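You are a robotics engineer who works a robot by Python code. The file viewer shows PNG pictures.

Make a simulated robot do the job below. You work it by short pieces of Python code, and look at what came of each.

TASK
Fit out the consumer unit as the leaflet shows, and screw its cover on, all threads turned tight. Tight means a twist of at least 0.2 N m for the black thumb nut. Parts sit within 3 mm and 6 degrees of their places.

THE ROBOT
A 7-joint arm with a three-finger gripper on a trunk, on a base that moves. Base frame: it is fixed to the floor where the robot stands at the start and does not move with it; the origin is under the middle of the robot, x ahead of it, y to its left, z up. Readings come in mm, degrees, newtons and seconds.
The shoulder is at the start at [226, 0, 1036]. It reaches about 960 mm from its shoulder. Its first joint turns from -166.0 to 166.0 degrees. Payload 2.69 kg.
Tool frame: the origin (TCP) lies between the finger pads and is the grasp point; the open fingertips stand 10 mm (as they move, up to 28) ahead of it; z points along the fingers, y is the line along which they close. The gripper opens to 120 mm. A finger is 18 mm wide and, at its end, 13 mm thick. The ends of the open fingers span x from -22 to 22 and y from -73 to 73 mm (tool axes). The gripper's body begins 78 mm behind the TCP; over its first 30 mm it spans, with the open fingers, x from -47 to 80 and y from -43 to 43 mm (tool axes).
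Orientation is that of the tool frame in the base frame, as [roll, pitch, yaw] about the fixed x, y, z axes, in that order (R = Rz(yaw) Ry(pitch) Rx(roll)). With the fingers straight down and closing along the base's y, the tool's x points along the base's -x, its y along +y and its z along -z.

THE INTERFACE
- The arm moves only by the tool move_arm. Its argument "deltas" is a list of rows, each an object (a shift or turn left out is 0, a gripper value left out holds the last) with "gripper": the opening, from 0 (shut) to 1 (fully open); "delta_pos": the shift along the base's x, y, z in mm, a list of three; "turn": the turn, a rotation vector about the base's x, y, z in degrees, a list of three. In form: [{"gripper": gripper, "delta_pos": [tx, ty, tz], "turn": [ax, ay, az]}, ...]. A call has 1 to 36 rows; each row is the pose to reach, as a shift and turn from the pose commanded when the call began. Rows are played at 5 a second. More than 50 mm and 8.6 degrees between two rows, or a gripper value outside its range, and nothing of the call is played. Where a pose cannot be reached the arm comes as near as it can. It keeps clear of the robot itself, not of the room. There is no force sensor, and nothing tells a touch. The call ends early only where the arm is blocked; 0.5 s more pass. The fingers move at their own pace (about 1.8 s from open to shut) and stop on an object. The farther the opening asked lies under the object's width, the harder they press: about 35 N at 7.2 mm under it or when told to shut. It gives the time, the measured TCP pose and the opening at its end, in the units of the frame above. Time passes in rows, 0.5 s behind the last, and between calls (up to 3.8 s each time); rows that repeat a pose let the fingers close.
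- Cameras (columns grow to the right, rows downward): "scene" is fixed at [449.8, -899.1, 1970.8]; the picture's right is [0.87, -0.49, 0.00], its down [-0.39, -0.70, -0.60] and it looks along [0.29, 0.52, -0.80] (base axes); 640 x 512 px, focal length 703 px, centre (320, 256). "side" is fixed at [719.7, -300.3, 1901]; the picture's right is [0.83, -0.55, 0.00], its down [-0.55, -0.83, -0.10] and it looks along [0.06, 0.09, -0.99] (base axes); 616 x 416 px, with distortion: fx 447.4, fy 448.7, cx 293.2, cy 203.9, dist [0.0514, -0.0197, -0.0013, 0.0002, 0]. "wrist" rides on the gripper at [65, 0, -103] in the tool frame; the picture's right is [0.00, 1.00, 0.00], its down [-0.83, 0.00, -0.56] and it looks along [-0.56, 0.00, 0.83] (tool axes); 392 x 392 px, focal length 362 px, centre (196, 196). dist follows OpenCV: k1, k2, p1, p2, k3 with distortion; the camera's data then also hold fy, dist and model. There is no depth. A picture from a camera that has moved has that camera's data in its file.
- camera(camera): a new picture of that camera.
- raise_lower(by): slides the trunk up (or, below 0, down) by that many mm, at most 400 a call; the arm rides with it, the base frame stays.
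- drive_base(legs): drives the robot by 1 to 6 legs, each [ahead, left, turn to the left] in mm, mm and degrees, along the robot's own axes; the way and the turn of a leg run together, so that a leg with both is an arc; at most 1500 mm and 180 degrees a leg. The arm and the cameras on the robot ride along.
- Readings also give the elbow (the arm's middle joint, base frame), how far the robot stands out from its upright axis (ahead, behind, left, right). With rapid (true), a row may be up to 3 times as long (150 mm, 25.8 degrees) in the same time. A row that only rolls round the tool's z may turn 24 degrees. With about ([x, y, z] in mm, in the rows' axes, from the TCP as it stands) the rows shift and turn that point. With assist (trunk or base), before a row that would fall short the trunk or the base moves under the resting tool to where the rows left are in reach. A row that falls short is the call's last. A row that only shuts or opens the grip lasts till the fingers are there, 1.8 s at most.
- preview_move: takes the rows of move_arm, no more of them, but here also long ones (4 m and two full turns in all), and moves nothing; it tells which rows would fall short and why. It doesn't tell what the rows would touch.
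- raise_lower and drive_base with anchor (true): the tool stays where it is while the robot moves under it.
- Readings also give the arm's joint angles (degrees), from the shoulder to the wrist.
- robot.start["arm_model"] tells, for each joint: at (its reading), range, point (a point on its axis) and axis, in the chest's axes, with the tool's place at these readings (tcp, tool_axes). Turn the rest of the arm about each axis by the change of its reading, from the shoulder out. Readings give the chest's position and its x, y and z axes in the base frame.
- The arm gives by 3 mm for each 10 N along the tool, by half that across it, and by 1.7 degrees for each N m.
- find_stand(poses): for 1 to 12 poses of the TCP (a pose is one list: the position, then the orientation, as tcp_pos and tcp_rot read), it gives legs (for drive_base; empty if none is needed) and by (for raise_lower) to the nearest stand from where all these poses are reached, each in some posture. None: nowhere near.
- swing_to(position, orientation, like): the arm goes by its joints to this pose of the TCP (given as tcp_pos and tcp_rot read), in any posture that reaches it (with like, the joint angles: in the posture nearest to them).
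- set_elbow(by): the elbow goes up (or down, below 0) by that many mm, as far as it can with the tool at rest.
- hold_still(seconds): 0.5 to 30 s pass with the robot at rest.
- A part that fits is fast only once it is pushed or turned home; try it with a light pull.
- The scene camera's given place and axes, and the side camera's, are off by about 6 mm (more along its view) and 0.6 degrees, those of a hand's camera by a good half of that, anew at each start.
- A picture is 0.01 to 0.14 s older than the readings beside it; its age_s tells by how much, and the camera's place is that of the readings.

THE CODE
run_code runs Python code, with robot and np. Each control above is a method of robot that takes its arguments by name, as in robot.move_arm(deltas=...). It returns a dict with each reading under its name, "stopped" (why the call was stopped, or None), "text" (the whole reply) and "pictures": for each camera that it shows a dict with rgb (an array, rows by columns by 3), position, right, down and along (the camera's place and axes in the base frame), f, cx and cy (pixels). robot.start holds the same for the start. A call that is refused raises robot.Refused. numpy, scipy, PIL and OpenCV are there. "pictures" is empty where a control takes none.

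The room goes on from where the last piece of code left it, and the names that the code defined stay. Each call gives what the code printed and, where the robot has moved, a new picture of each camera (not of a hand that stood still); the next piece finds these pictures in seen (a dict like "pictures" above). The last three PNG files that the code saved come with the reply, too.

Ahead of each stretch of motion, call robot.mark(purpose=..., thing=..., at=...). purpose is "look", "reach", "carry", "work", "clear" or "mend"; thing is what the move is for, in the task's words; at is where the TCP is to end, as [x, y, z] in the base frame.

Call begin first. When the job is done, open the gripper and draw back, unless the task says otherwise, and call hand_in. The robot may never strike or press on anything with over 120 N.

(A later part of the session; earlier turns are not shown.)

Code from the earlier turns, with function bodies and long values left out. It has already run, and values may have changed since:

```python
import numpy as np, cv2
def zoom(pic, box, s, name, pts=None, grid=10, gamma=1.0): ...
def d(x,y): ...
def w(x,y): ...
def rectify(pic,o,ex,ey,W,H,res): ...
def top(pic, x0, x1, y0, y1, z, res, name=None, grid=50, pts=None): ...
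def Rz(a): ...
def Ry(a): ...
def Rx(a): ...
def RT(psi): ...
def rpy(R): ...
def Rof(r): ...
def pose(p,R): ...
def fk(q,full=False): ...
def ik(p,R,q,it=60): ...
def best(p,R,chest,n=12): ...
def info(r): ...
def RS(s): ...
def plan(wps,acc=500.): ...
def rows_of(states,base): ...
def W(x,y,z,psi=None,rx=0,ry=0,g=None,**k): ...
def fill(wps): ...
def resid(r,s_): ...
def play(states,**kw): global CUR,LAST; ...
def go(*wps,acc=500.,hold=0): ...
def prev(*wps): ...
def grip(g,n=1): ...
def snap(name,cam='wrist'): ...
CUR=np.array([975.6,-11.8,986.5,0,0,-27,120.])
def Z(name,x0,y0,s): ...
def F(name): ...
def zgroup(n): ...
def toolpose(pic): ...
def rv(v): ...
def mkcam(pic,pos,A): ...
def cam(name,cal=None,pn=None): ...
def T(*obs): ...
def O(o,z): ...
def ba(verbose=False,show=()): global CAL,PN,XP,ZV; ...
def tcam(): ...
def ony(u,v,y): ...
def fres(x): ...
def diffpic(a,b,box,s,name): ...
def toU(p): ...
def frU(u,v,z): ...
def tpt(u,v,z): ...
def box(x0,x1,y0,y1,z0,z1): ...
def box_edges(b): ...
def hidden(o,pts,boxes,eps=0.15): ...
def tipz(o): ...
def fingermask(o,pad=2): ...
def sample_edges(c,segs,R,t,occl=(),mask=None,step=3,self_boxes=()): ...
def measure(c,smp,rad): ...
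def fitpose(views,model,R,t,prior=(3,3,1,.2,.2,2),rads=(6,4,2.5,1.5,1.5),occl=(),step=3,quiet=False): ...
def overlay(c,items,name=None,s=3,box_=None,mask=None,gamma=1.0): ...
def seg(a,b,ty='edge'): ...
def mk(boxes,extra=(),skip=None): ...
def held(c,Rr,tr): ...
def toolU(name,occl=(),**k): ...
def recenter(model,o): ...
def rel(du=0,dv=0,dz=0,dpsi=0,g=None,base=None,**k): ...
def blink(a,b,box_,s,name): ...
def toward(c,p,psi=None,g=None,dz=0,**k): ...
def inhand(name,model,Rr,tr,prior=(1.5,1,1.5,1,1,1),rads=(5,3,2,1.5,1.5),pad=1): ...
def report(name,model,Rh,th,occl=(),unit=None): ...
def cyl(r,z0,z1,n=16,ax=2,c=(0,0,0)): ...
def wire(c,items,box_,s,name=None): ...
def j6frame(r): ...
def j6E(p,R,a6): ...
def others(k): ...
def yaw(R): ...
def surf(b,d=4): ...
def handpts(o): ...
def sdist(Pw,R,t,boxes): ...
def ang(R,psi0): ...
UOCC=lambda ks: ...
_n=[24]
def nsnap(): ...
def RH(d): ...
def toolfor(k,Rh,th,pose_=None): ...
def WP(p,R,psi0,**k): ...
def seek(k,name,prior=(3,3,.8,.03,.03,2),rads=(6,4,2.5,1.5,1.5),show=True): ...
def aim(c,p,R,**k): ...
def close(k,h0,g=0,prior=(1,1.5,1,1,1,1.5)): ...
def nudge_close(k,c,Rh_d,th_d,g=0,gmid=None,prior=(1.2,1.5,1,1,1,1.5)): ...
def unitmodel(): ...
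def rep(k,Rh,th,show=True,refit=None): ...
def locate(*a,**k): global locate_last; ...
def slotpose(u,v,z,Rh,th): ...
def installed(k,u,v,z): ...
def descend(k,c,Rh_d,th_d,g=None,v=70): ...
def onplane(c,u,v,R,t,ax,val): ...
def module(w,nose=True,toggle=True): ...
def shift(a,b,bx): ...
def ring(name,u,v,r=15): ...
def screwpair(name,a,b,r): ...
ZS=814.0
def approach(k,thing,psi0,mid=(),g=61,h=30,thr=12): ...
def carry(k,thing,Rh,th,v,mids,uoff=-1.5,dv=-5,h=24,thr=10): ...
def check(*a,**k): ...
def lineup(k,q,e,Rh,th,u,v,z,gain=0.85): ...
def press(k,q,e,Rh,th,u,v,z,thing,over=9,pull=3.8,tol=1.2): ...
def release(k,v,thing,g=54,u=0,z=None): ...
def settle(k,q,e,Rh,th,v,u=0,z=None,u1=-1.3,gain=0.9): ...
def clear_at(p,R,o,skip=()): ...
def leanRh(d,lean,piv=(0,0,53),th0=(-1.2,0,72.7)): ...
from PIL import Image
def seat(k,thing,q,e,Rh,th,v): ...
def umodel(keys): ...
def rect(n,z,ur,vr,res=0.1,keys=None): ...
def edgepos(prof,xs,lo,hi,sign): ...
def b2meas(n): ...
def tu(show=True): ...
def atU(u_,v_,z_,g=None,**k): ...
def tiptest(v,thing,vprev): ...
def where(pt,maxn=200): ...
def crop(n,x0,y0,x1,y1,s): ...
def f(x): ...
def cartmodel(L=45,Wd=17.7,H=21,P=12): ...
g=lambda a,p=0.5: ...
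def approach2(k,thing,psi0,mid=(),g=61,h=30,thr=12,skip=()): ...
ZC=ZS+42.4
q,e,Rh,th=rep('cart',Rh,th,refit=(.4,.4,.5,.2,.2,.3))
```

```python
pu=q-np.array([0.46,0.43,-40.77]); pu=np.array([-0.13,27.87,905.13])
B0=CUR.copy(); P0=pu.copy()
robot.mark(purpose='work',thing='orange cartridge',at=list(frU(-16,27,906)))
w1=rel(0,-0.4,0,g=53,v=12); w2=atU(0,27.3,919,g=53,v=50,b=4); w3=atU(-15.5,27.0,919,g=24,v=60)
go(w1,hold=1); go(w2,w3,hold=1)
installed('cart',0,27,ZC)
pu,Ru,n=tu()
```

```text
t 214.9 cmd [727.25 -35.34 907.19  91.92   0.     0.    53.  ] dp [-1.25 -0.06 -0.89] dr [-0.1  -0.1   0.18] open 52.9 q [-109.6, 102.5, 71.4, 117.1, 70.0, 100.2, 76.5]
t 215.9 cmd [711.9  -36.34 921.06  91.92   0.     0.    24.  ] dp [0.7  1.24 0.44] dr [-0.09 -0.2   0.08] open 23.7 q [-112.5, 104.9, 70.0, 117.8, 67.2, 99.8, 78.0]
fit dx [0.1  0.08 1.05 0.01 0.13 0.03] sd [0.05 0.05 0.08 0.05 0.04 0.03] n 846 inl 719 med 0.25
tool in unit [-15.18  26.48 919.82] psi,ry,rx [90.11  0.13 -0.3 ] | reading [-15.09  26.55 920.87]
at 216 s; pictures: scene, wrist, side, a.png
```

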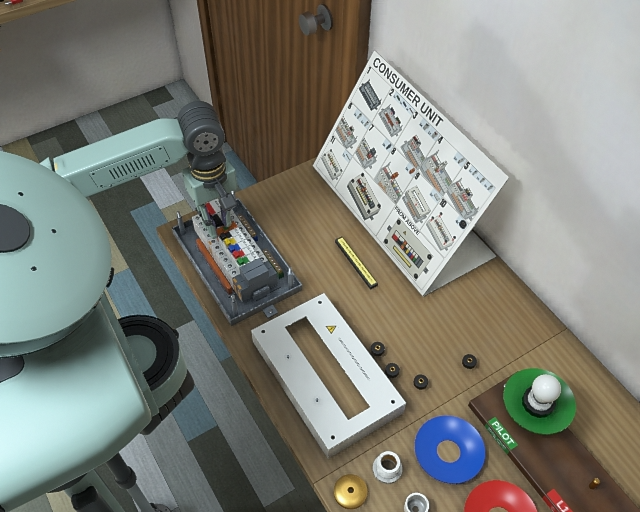

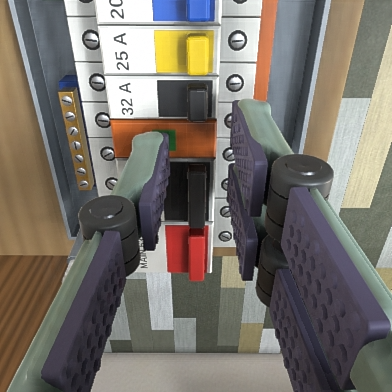

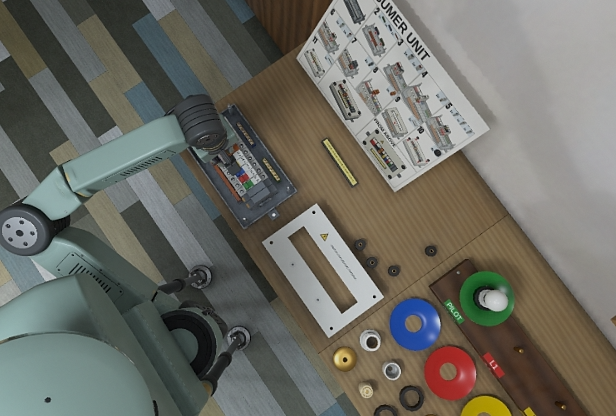

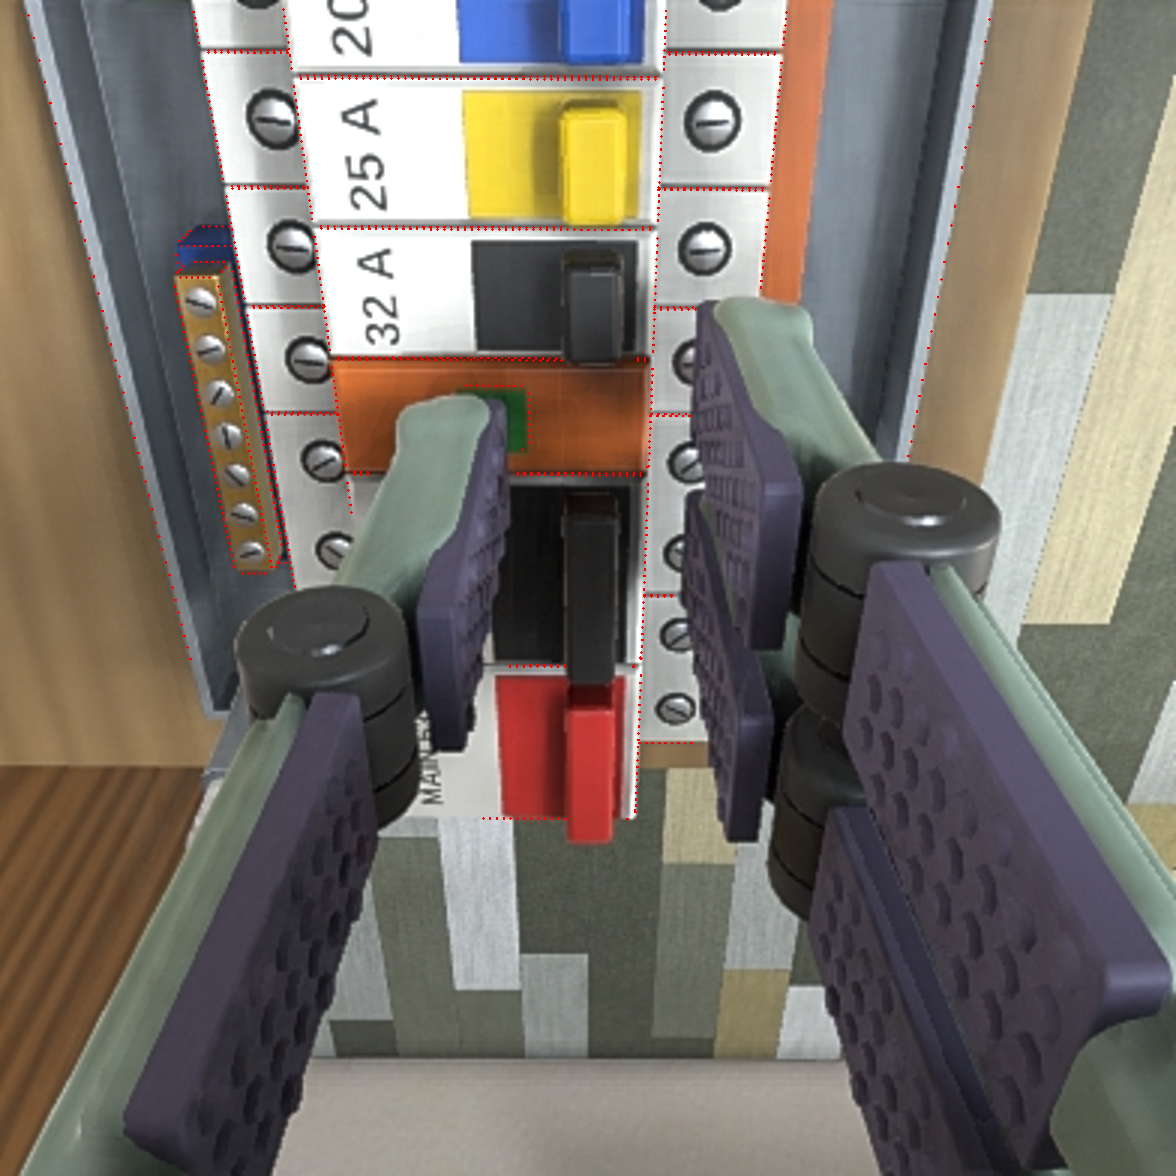

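```python
B0=CUR.copy(); P0=pu.copy()
def roll(w,a): w['s'][4]=a; return w
go(roll(atU(-15.8,25,909.5,v=45,b=2),-5),roll(atU(-16.3,25,897.3,v=22),-5))
pu,Ru,n=tu()
```

```text
t 217.4 cmd [710.84 -37.86 898.54  91.92  -5.     0.    24.  ] dp [1.56 1.16 9.66] dr [ 0.04 -1.16  0.28] open 23.7 q [-112.8, 101.8, 71.3, 116.7, 65.9, 99.1, 79.4]
fit dx [ 0.73  0.43  0.27 -0.06  0.2   0.14] sd [0.04 0.04 0.07 0.05 0.03 0.03] n 856 inl 744 med 0.27
tool in unit [-15.78  24.56 906.93] psi,ry,rx [90.01  4.96 -1.2 ] | reading [-15.04  24.96 907.2 ]
at 217 s; pictures: scene, wrist, side, a.png
```

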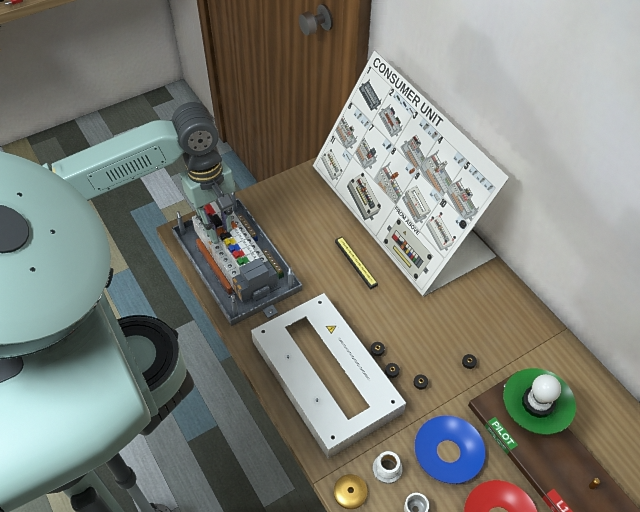

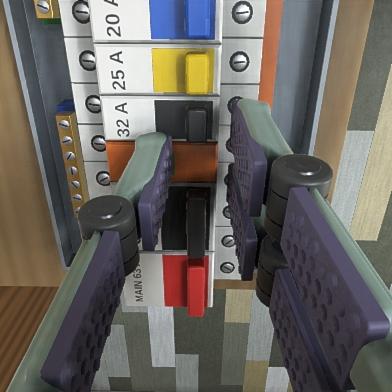

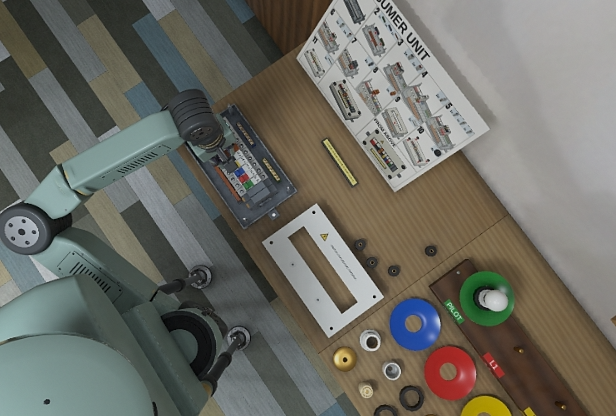

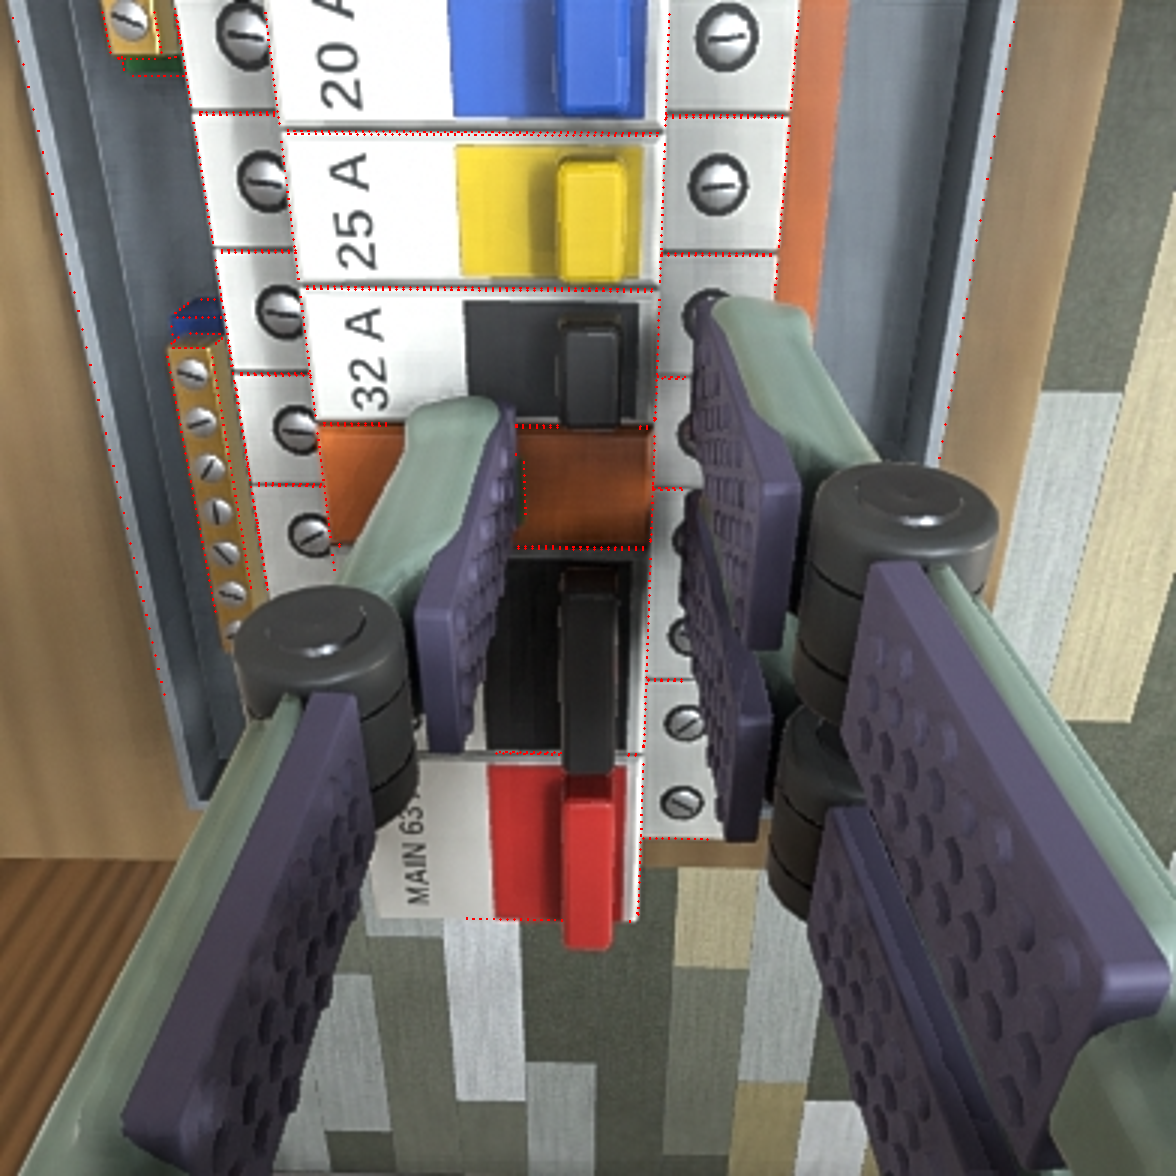

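```python
robot.mark(purpose='work',thing='orange cartridge',at=list(frU(0,27,892)))
go(roll(atU(-15.5,25.5,912,v=50,b=2),-3),atU(0,27,912,g=54,v=45))
go(atU(0,27.3,892,g=54,v=60))
pu,Ru,n=tu(); N_PRE=n
```

```text
t 218.6 cmd [727.06 -35.29 913.24  91.92   0.     0.    54.  ] dp [-1.36  3.39 -1.94] dr [-0.5  -0.02  0.08] open 54.1 q [-110.1, 104.4, 71.7, 116.3, 68.3, 99.3, 77.7]
t 219.4 cmd [727.05 -34.99 893.24  91.92   0.     0.    54.  ] dp [-1.95  1.49 -0.34] dr [-0.5  -0.12  0.08] open 54.1 q [-110.3, 103.0, 73.7, 117.9, 70.3, 97.8, 77.1]
fit dx [-0.31 -0.17  1.23  0.13  0.06  0.04] sd [0.03 0.03 0.05 0.04 0.03 0.02] n 963 inl 749 med 0.27
tool in unit [ -1.39  27.69 891.31] psi,ry,rx [90.09  0.61 -0.11] | reading [ -1.71  27.54 892.54]
at 219 s; pictures: scene, wrist, side, a.png
```

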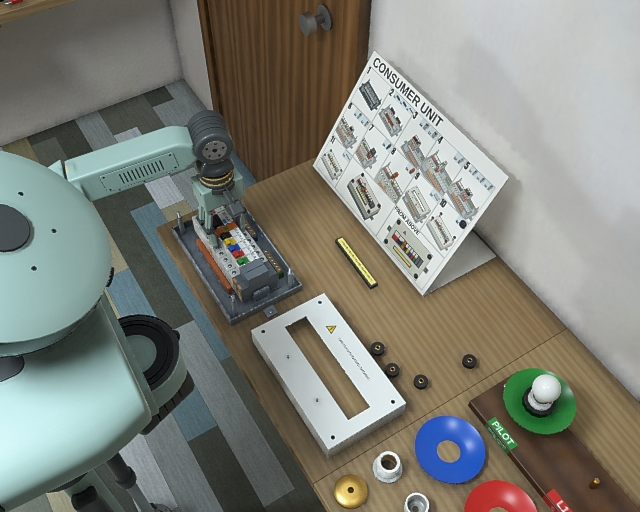

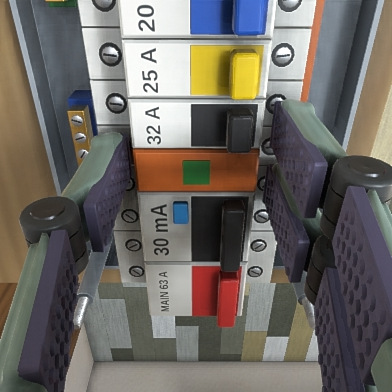

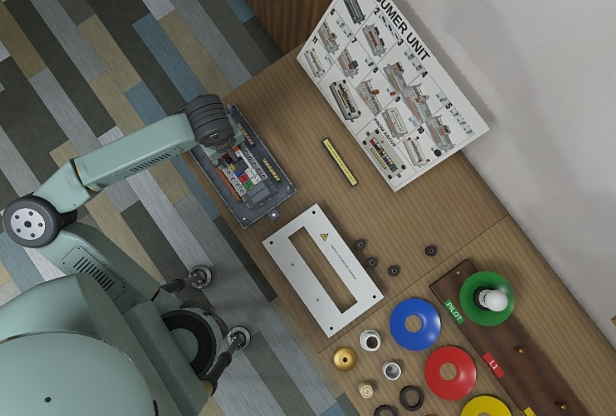

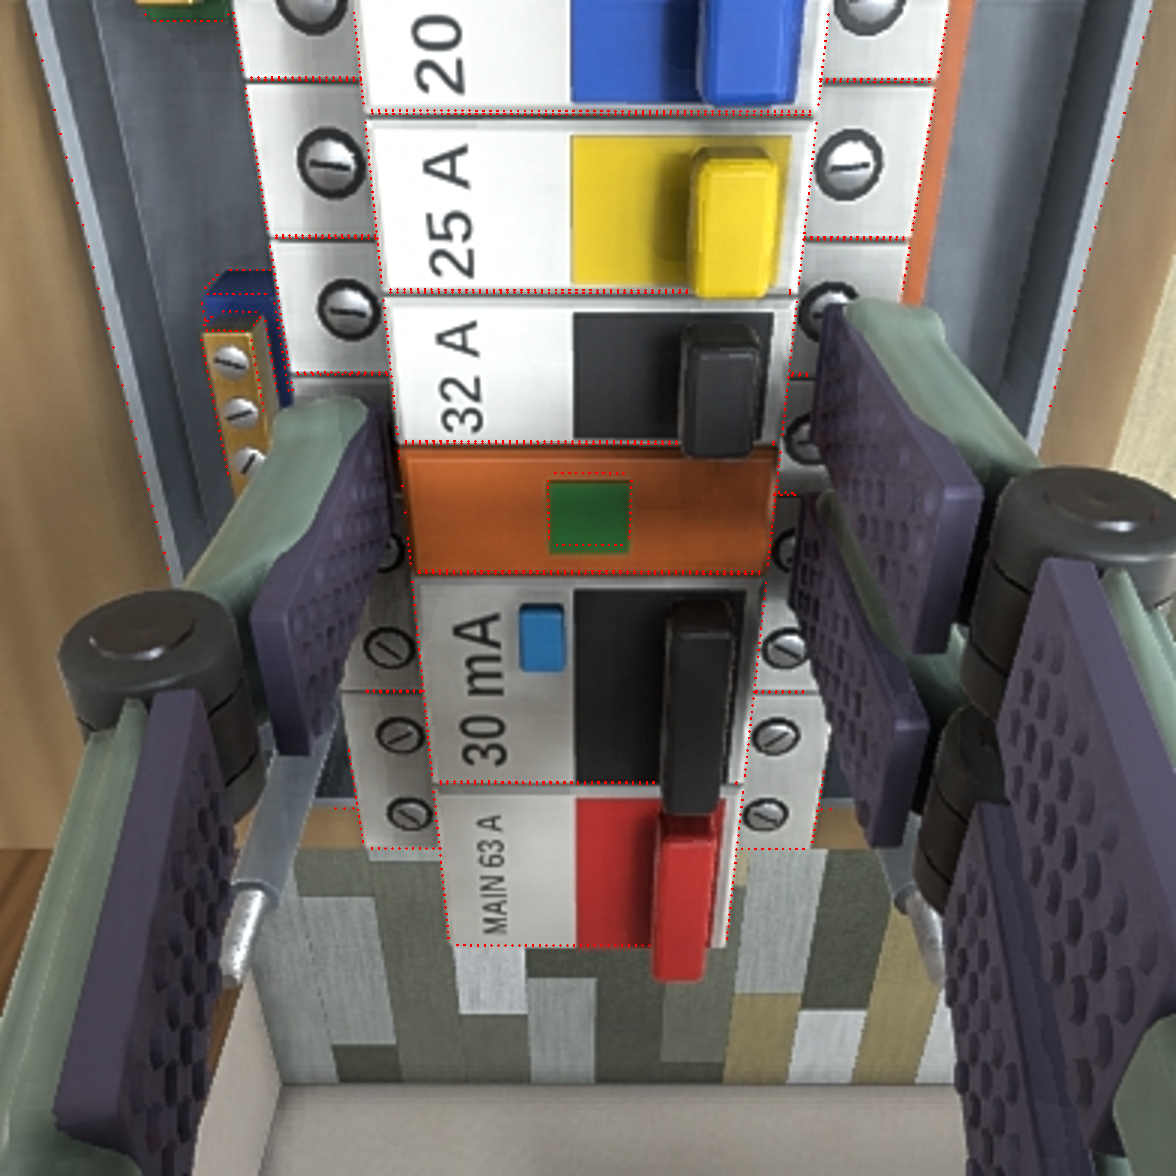

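```python
go(rel(1.1,-0.5,0,g=43.4,v=10),hold=1)
go(rel(0,0,7.5,v=15))
pu,Ru,n=tu()
```

```text
t 219.9 cmd [728.17 -35.45 893.24  91.92   0.     0.    43.4 ] dp [-0.37  1.05 -1.44] dr [ 0.01 -0.3   0.08] open 45.0 q [-110.3, 103.0, 73.6, 118.2, 70.7, 97.5, 76.8]
t 220.9 cmd [728.17 -35.45 900.74  91.92   0.     0.    43.4 ] dp [-2.07  1.95 -1.04] dr [-0.1  -0.1   0.08] open 45.0 q [-110.0, 103.5, 73.1, 117.5, 69.9, 98.2, 76.9]
fit dx [-0.87  0.    1.    0.19  0.1   0.03] sd [0.03 0.03 0.06 0.04 0.03 0.03] n 797 inl 651 med 0.24
tool in unit [ -0.39  27.34 898.16] psi,ry,rx [90.11  0.33 -0.13] | reading [ -1.26  27.38 899.15]
at 221 s; pictures: scene, wrist, side, a.png
```

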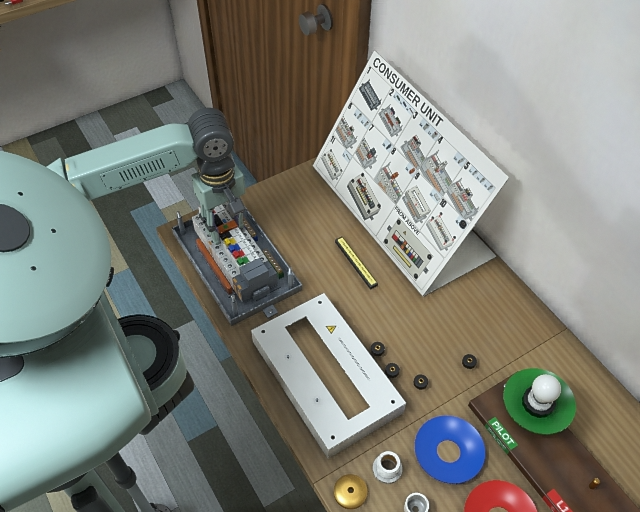

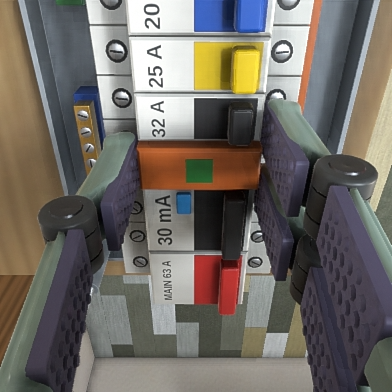

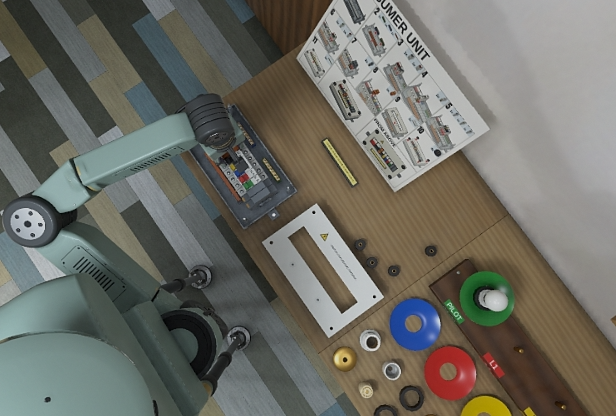

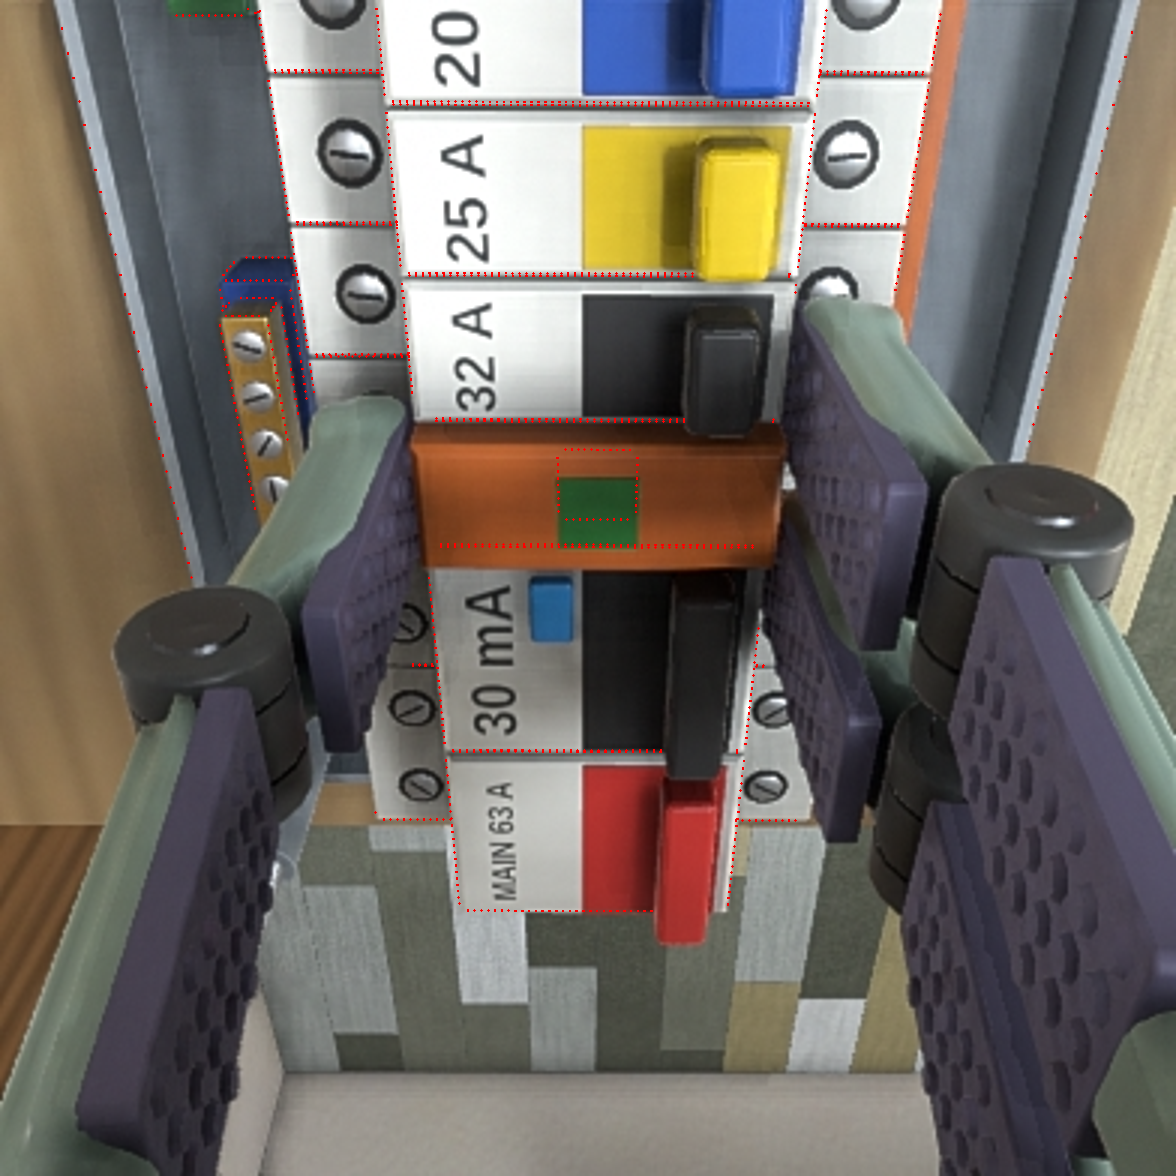

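```python
robot.mark(purpose='mend',thing='orange cartridge',at=list(frU(0,27,893)))
grip(0)
go(rel(0,0,-17,v=20),hold=2)
pu,Ru,n=tu()
```

```text
t 221.6 cmd [728.17 -35.45 900.74  91.92   0.     0.     0.  ] dp [-2.37  1.85 -0.94] dr [-0.01  0.3   0.18] open 45.0 q [-109.9, 103.7, 73.1, 117.5, 69.8, 98.4, 76.9]
t 223.1 cmd [728.17 -35.45 883.74  91.92   0.     0.     0.  ] dp [-1.87  1.55 10.46] dr [ 0.11 -0.2   0.08] open 45.0 q [-110.1, 103.0, 73.7, 118.0, 70.8, 97.7, 76.8]
fit dx [-0.45  0.04  1.22  0.22  0.09  0.1 ] sd [0.03 0.03 0.05 0.04 0.03 0.02] n 851 inl 635 med 0.22
tool in unit [ -0.81  27.21 892.58] psi,ry,rx [90.08  0.13 -0.28] | reading [ -1.27  27.27 893.8 ]
at 223 s; pictures: scene, wrist, side, a.png
```

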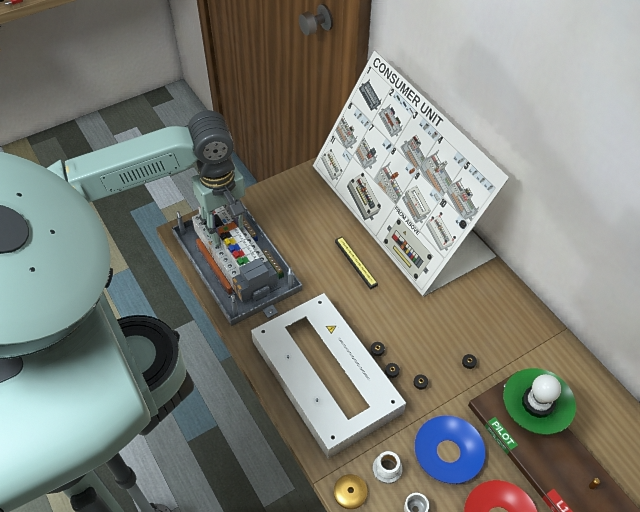

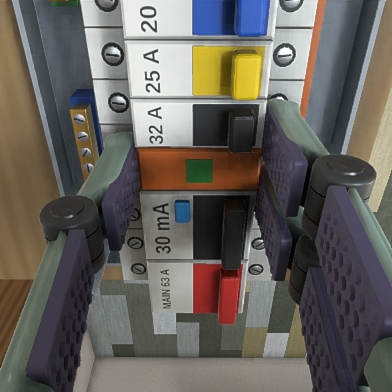

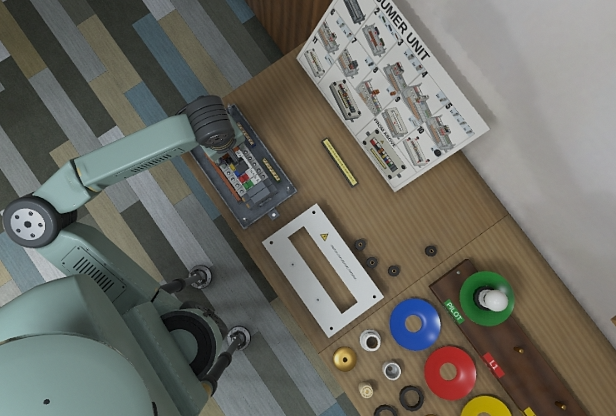

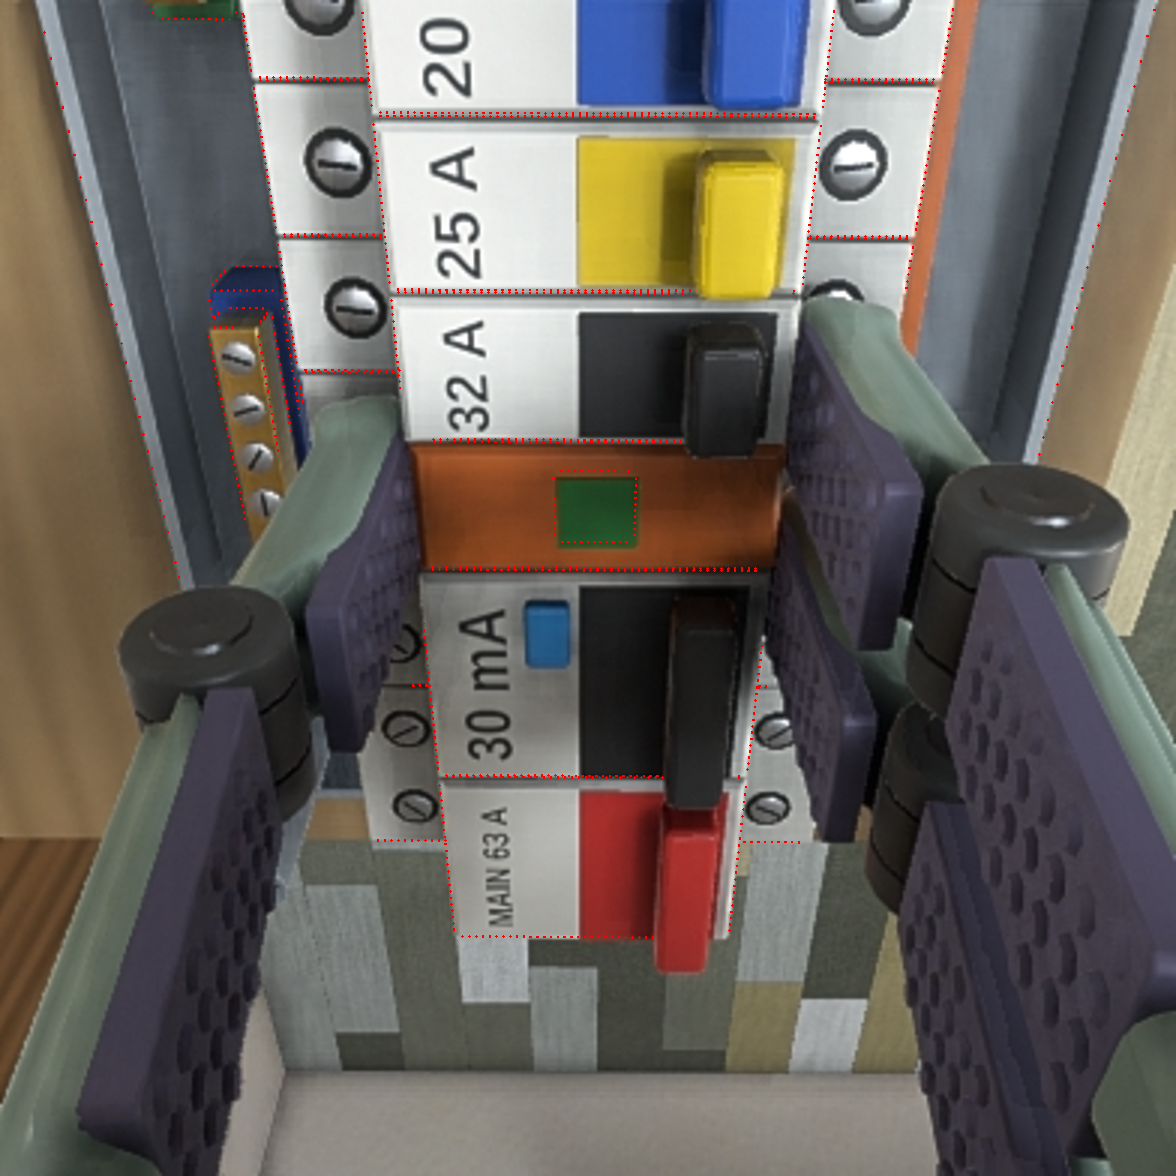

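```python
go(rel(0,0,894.8-CUR[2],v=30))
grip(44.2,2)
go(rel(0,0,6.0,v=12))
pu,Ru,n=tu()
```

```text
t 223.8 cmd [728.17 -35.45 894.8   91.92   0.     0.     0.  ] dp [-1.77  1.55 -0.5 ] dr [-0.    0.    0.08] open 45.0 q [-110.1, 103.2, 73.5, 118.0, 70.5, 97.9, 76.8]
t 224.7 cmd [728.17 -35.45 894.8   91.92   0.     0.    44.2 ] dp [-1.57  2.45 -2.  ] dr [-0.2   0.09  0.08] open 45.1 q [-109.9, 103.1, 73.7, 117.8, 70.3, 98.0, 76.8]
t 225.8 cmd [728.17 -35.45 900.8   91.92   0.     0.    44.2 ] dp [-2.07  1.65 -0.7 ] dr [-0.2  -0.01  0.08] open 44.7 q [-109.9, 103.4, 73.0, 117.4, 69.9, 98.4, 77.1]
fit dx [-0.06 -0.03  1.26 -0.04  0.07 -0.02] sd [0.03 0.03 0.06 0.04 0.03 0.03] n 790 inl 566 med 0.30
tool in unit [ -0.31  26.93 897.96] psi,ry,rx [90.11  0.17 -0.05] | reading [ -0.37  26.9  899.22]
at 226 s; pictures: scene, wrist, side, a.png
```

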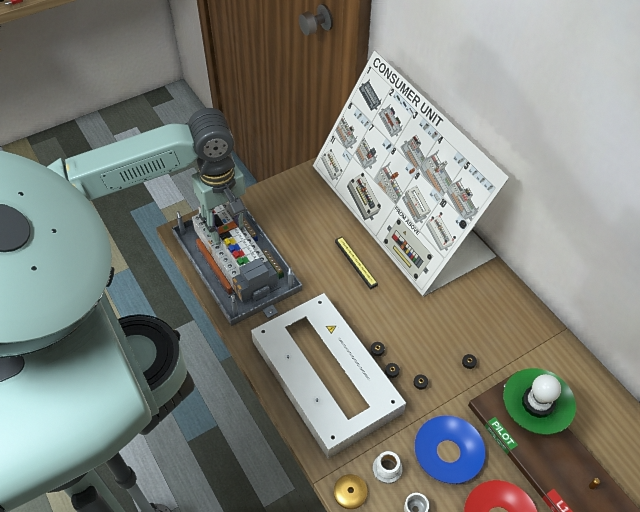

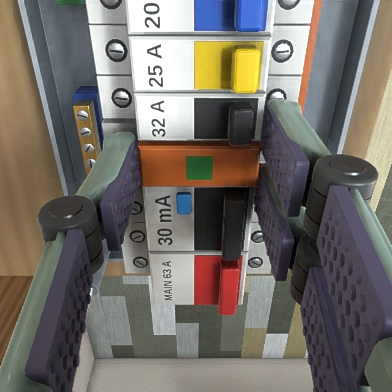

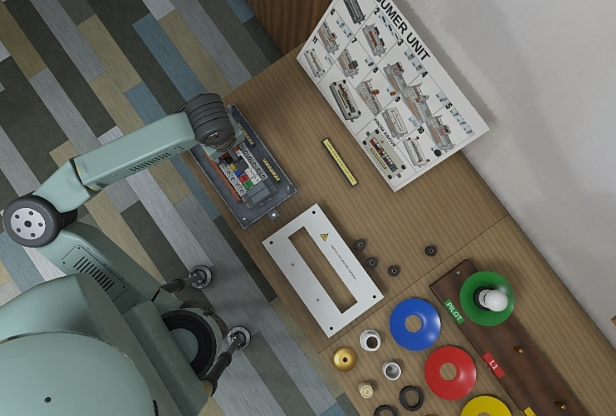

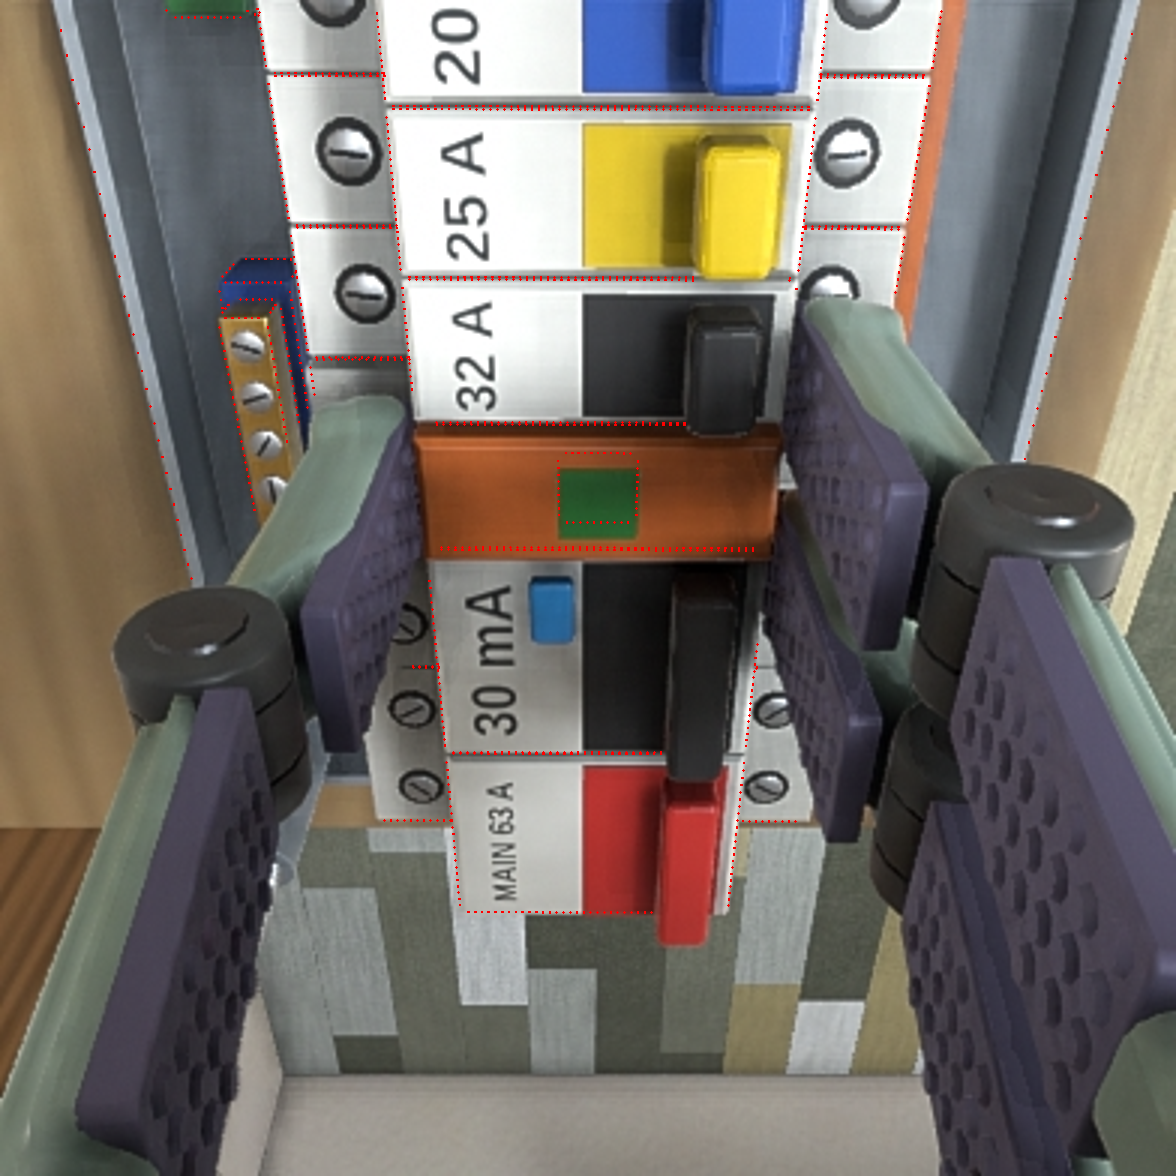

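```python
N=_n[0]
ims=[crop('w%d'%k,95,85,155,150,7) for k in range(N-7,N+1)]
print([( 'w%d'%k,round(toU(cam('w%d'%k)['p'])[2],1)) for k in range(N-7,N+1)])
Image.fromarray(np.concatenate([np.concatenate(ims[:4],1),np.concatenate(ims[4:],1)],0)).save('a.png')
outs=[]
for k in (N-7,N-6,N-3,N-2,N-1,N):
    o,us,vs=rect('w%d'%k,ZS+42.4,(45,15),(-5,45),res=0.1); outs.append(np.clip(o,0,255).astype(np.uint8))
Image.fromarray(np.concatenate(outs,1)).save('b.png')
```

```text
[('w127', np.float64(915.9)), ('w128', np.float64(906.3)), ('w129', np.float64(920.9)), ('w130', np.float64(907.2)), ('w131', np.float64(892.5)), ('w132', np.float64(899.2)), ('w133', np.float64(893.8)), ('w134', np.float64(899.2))]
at 226 s; pictures: a.png, b.png
```

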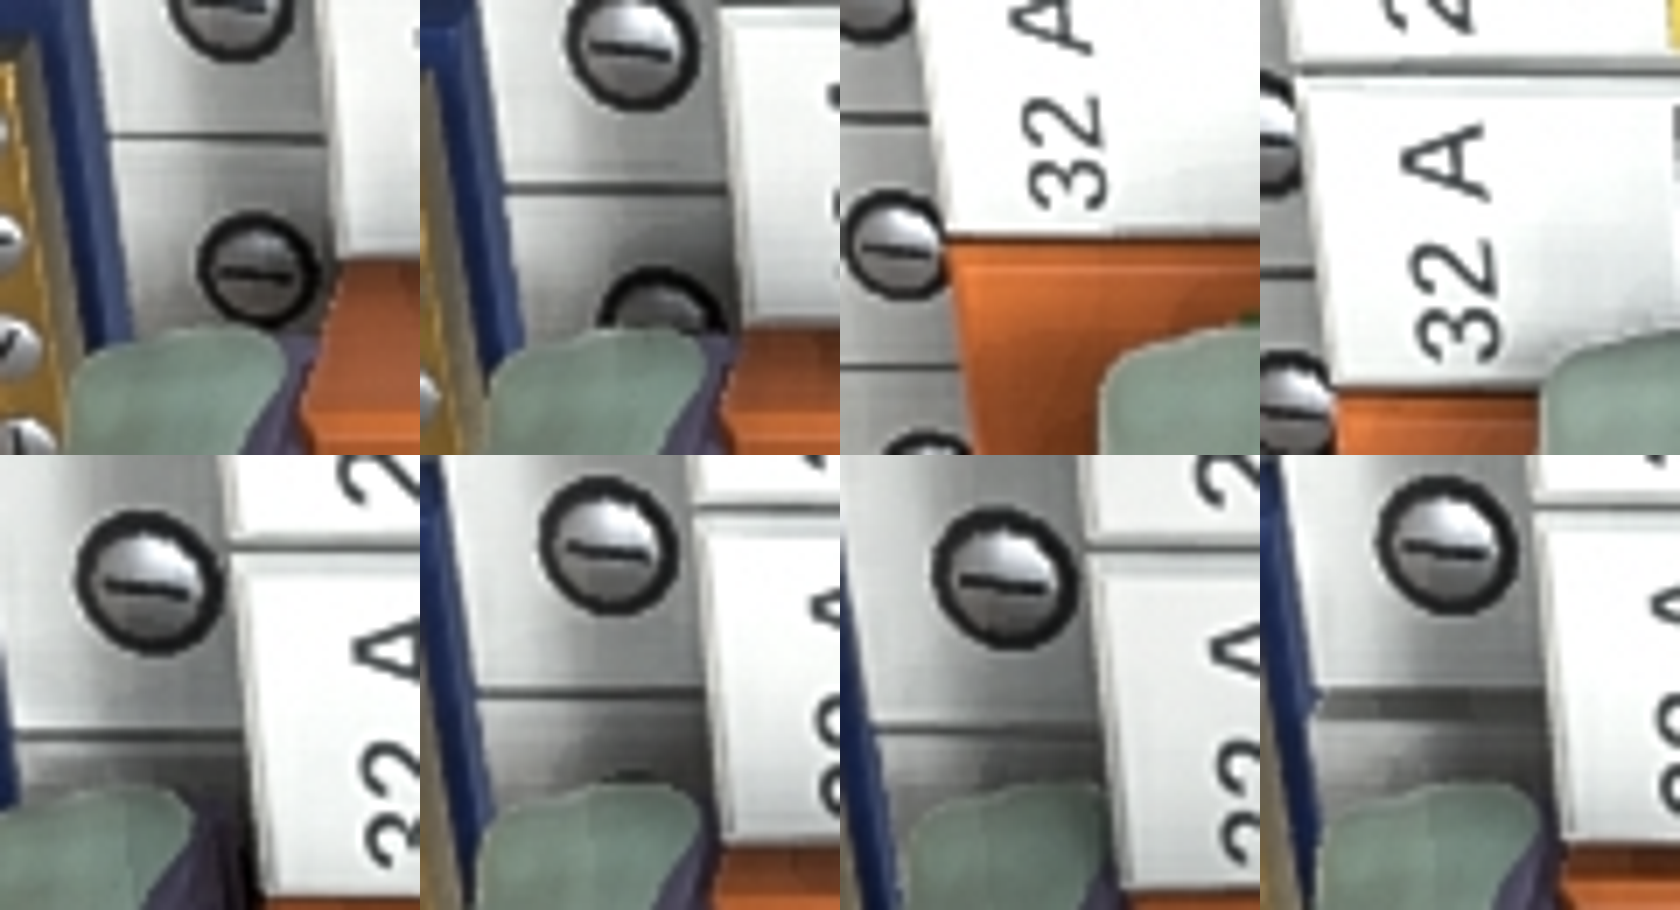

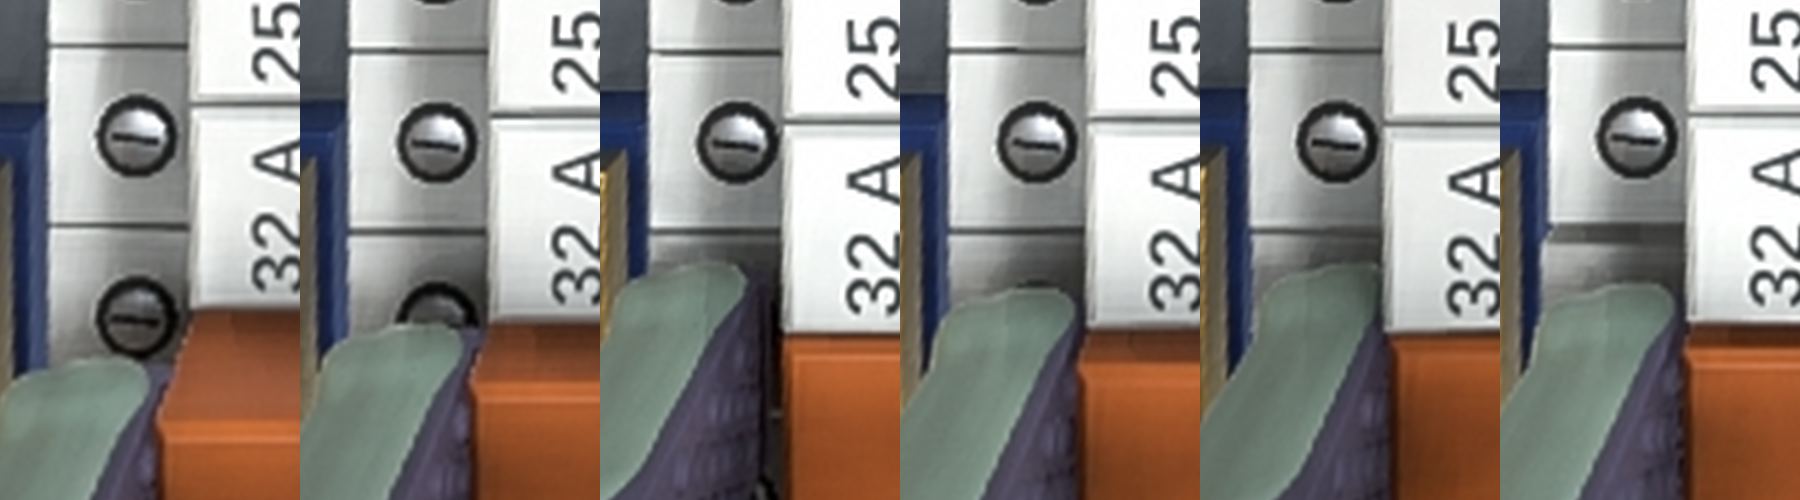

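```python
B0=CUR.copy(); P0=pu.copy()
robot.mark(purpose='mend',thing='SPD base',at=list(frU(-17,27,906)))
go(rel(0,0,-3,v=20,b=0.5),rel(0,0,-3,g=53),hold=1)
go(atU(-0.3,27,912.5,g=53,v=50,b=3),atU(-17,27.2,912,g=24,v=60),hold=1)
pu,Ru,n=tu()
```

```text
t 226.3 cmd [728.17 -35.45 897.8   91.92   0.     0.    53.  ] dp [-0.97  2.85 -0.7 ] dr [-0.2  -0.01  0.08] open 53.0 q [-109.9, 103.3, 73.3, 117.3, 70.1, 98.3, 77.2]
t 227.5 cmd [711.47 -35.76 914.84  91.92   0.     0.    24.  ] dp [ 0.33  2.26 -1.94] dr [-0.2  -0.11 -0.02] open 23.4 q [-112.7, 104.7, 70.8, 118.2, 67.6, 99.2, 78.3]
fit dx [ 0.36 -0.07  0.55  0.12  0.14  0.08] sd [0.04 0.05 0.07 0.05 0.04 0.03] n 857 inl 737 med 0.29
tool in unit [-16.1   28.31 912.75] psi,ry,rx [89.94  0.27 -0.23] | reading [-15.75  28.22 913.3 ]
at 227 s; pictures: scene, wrist, side, a.png
```

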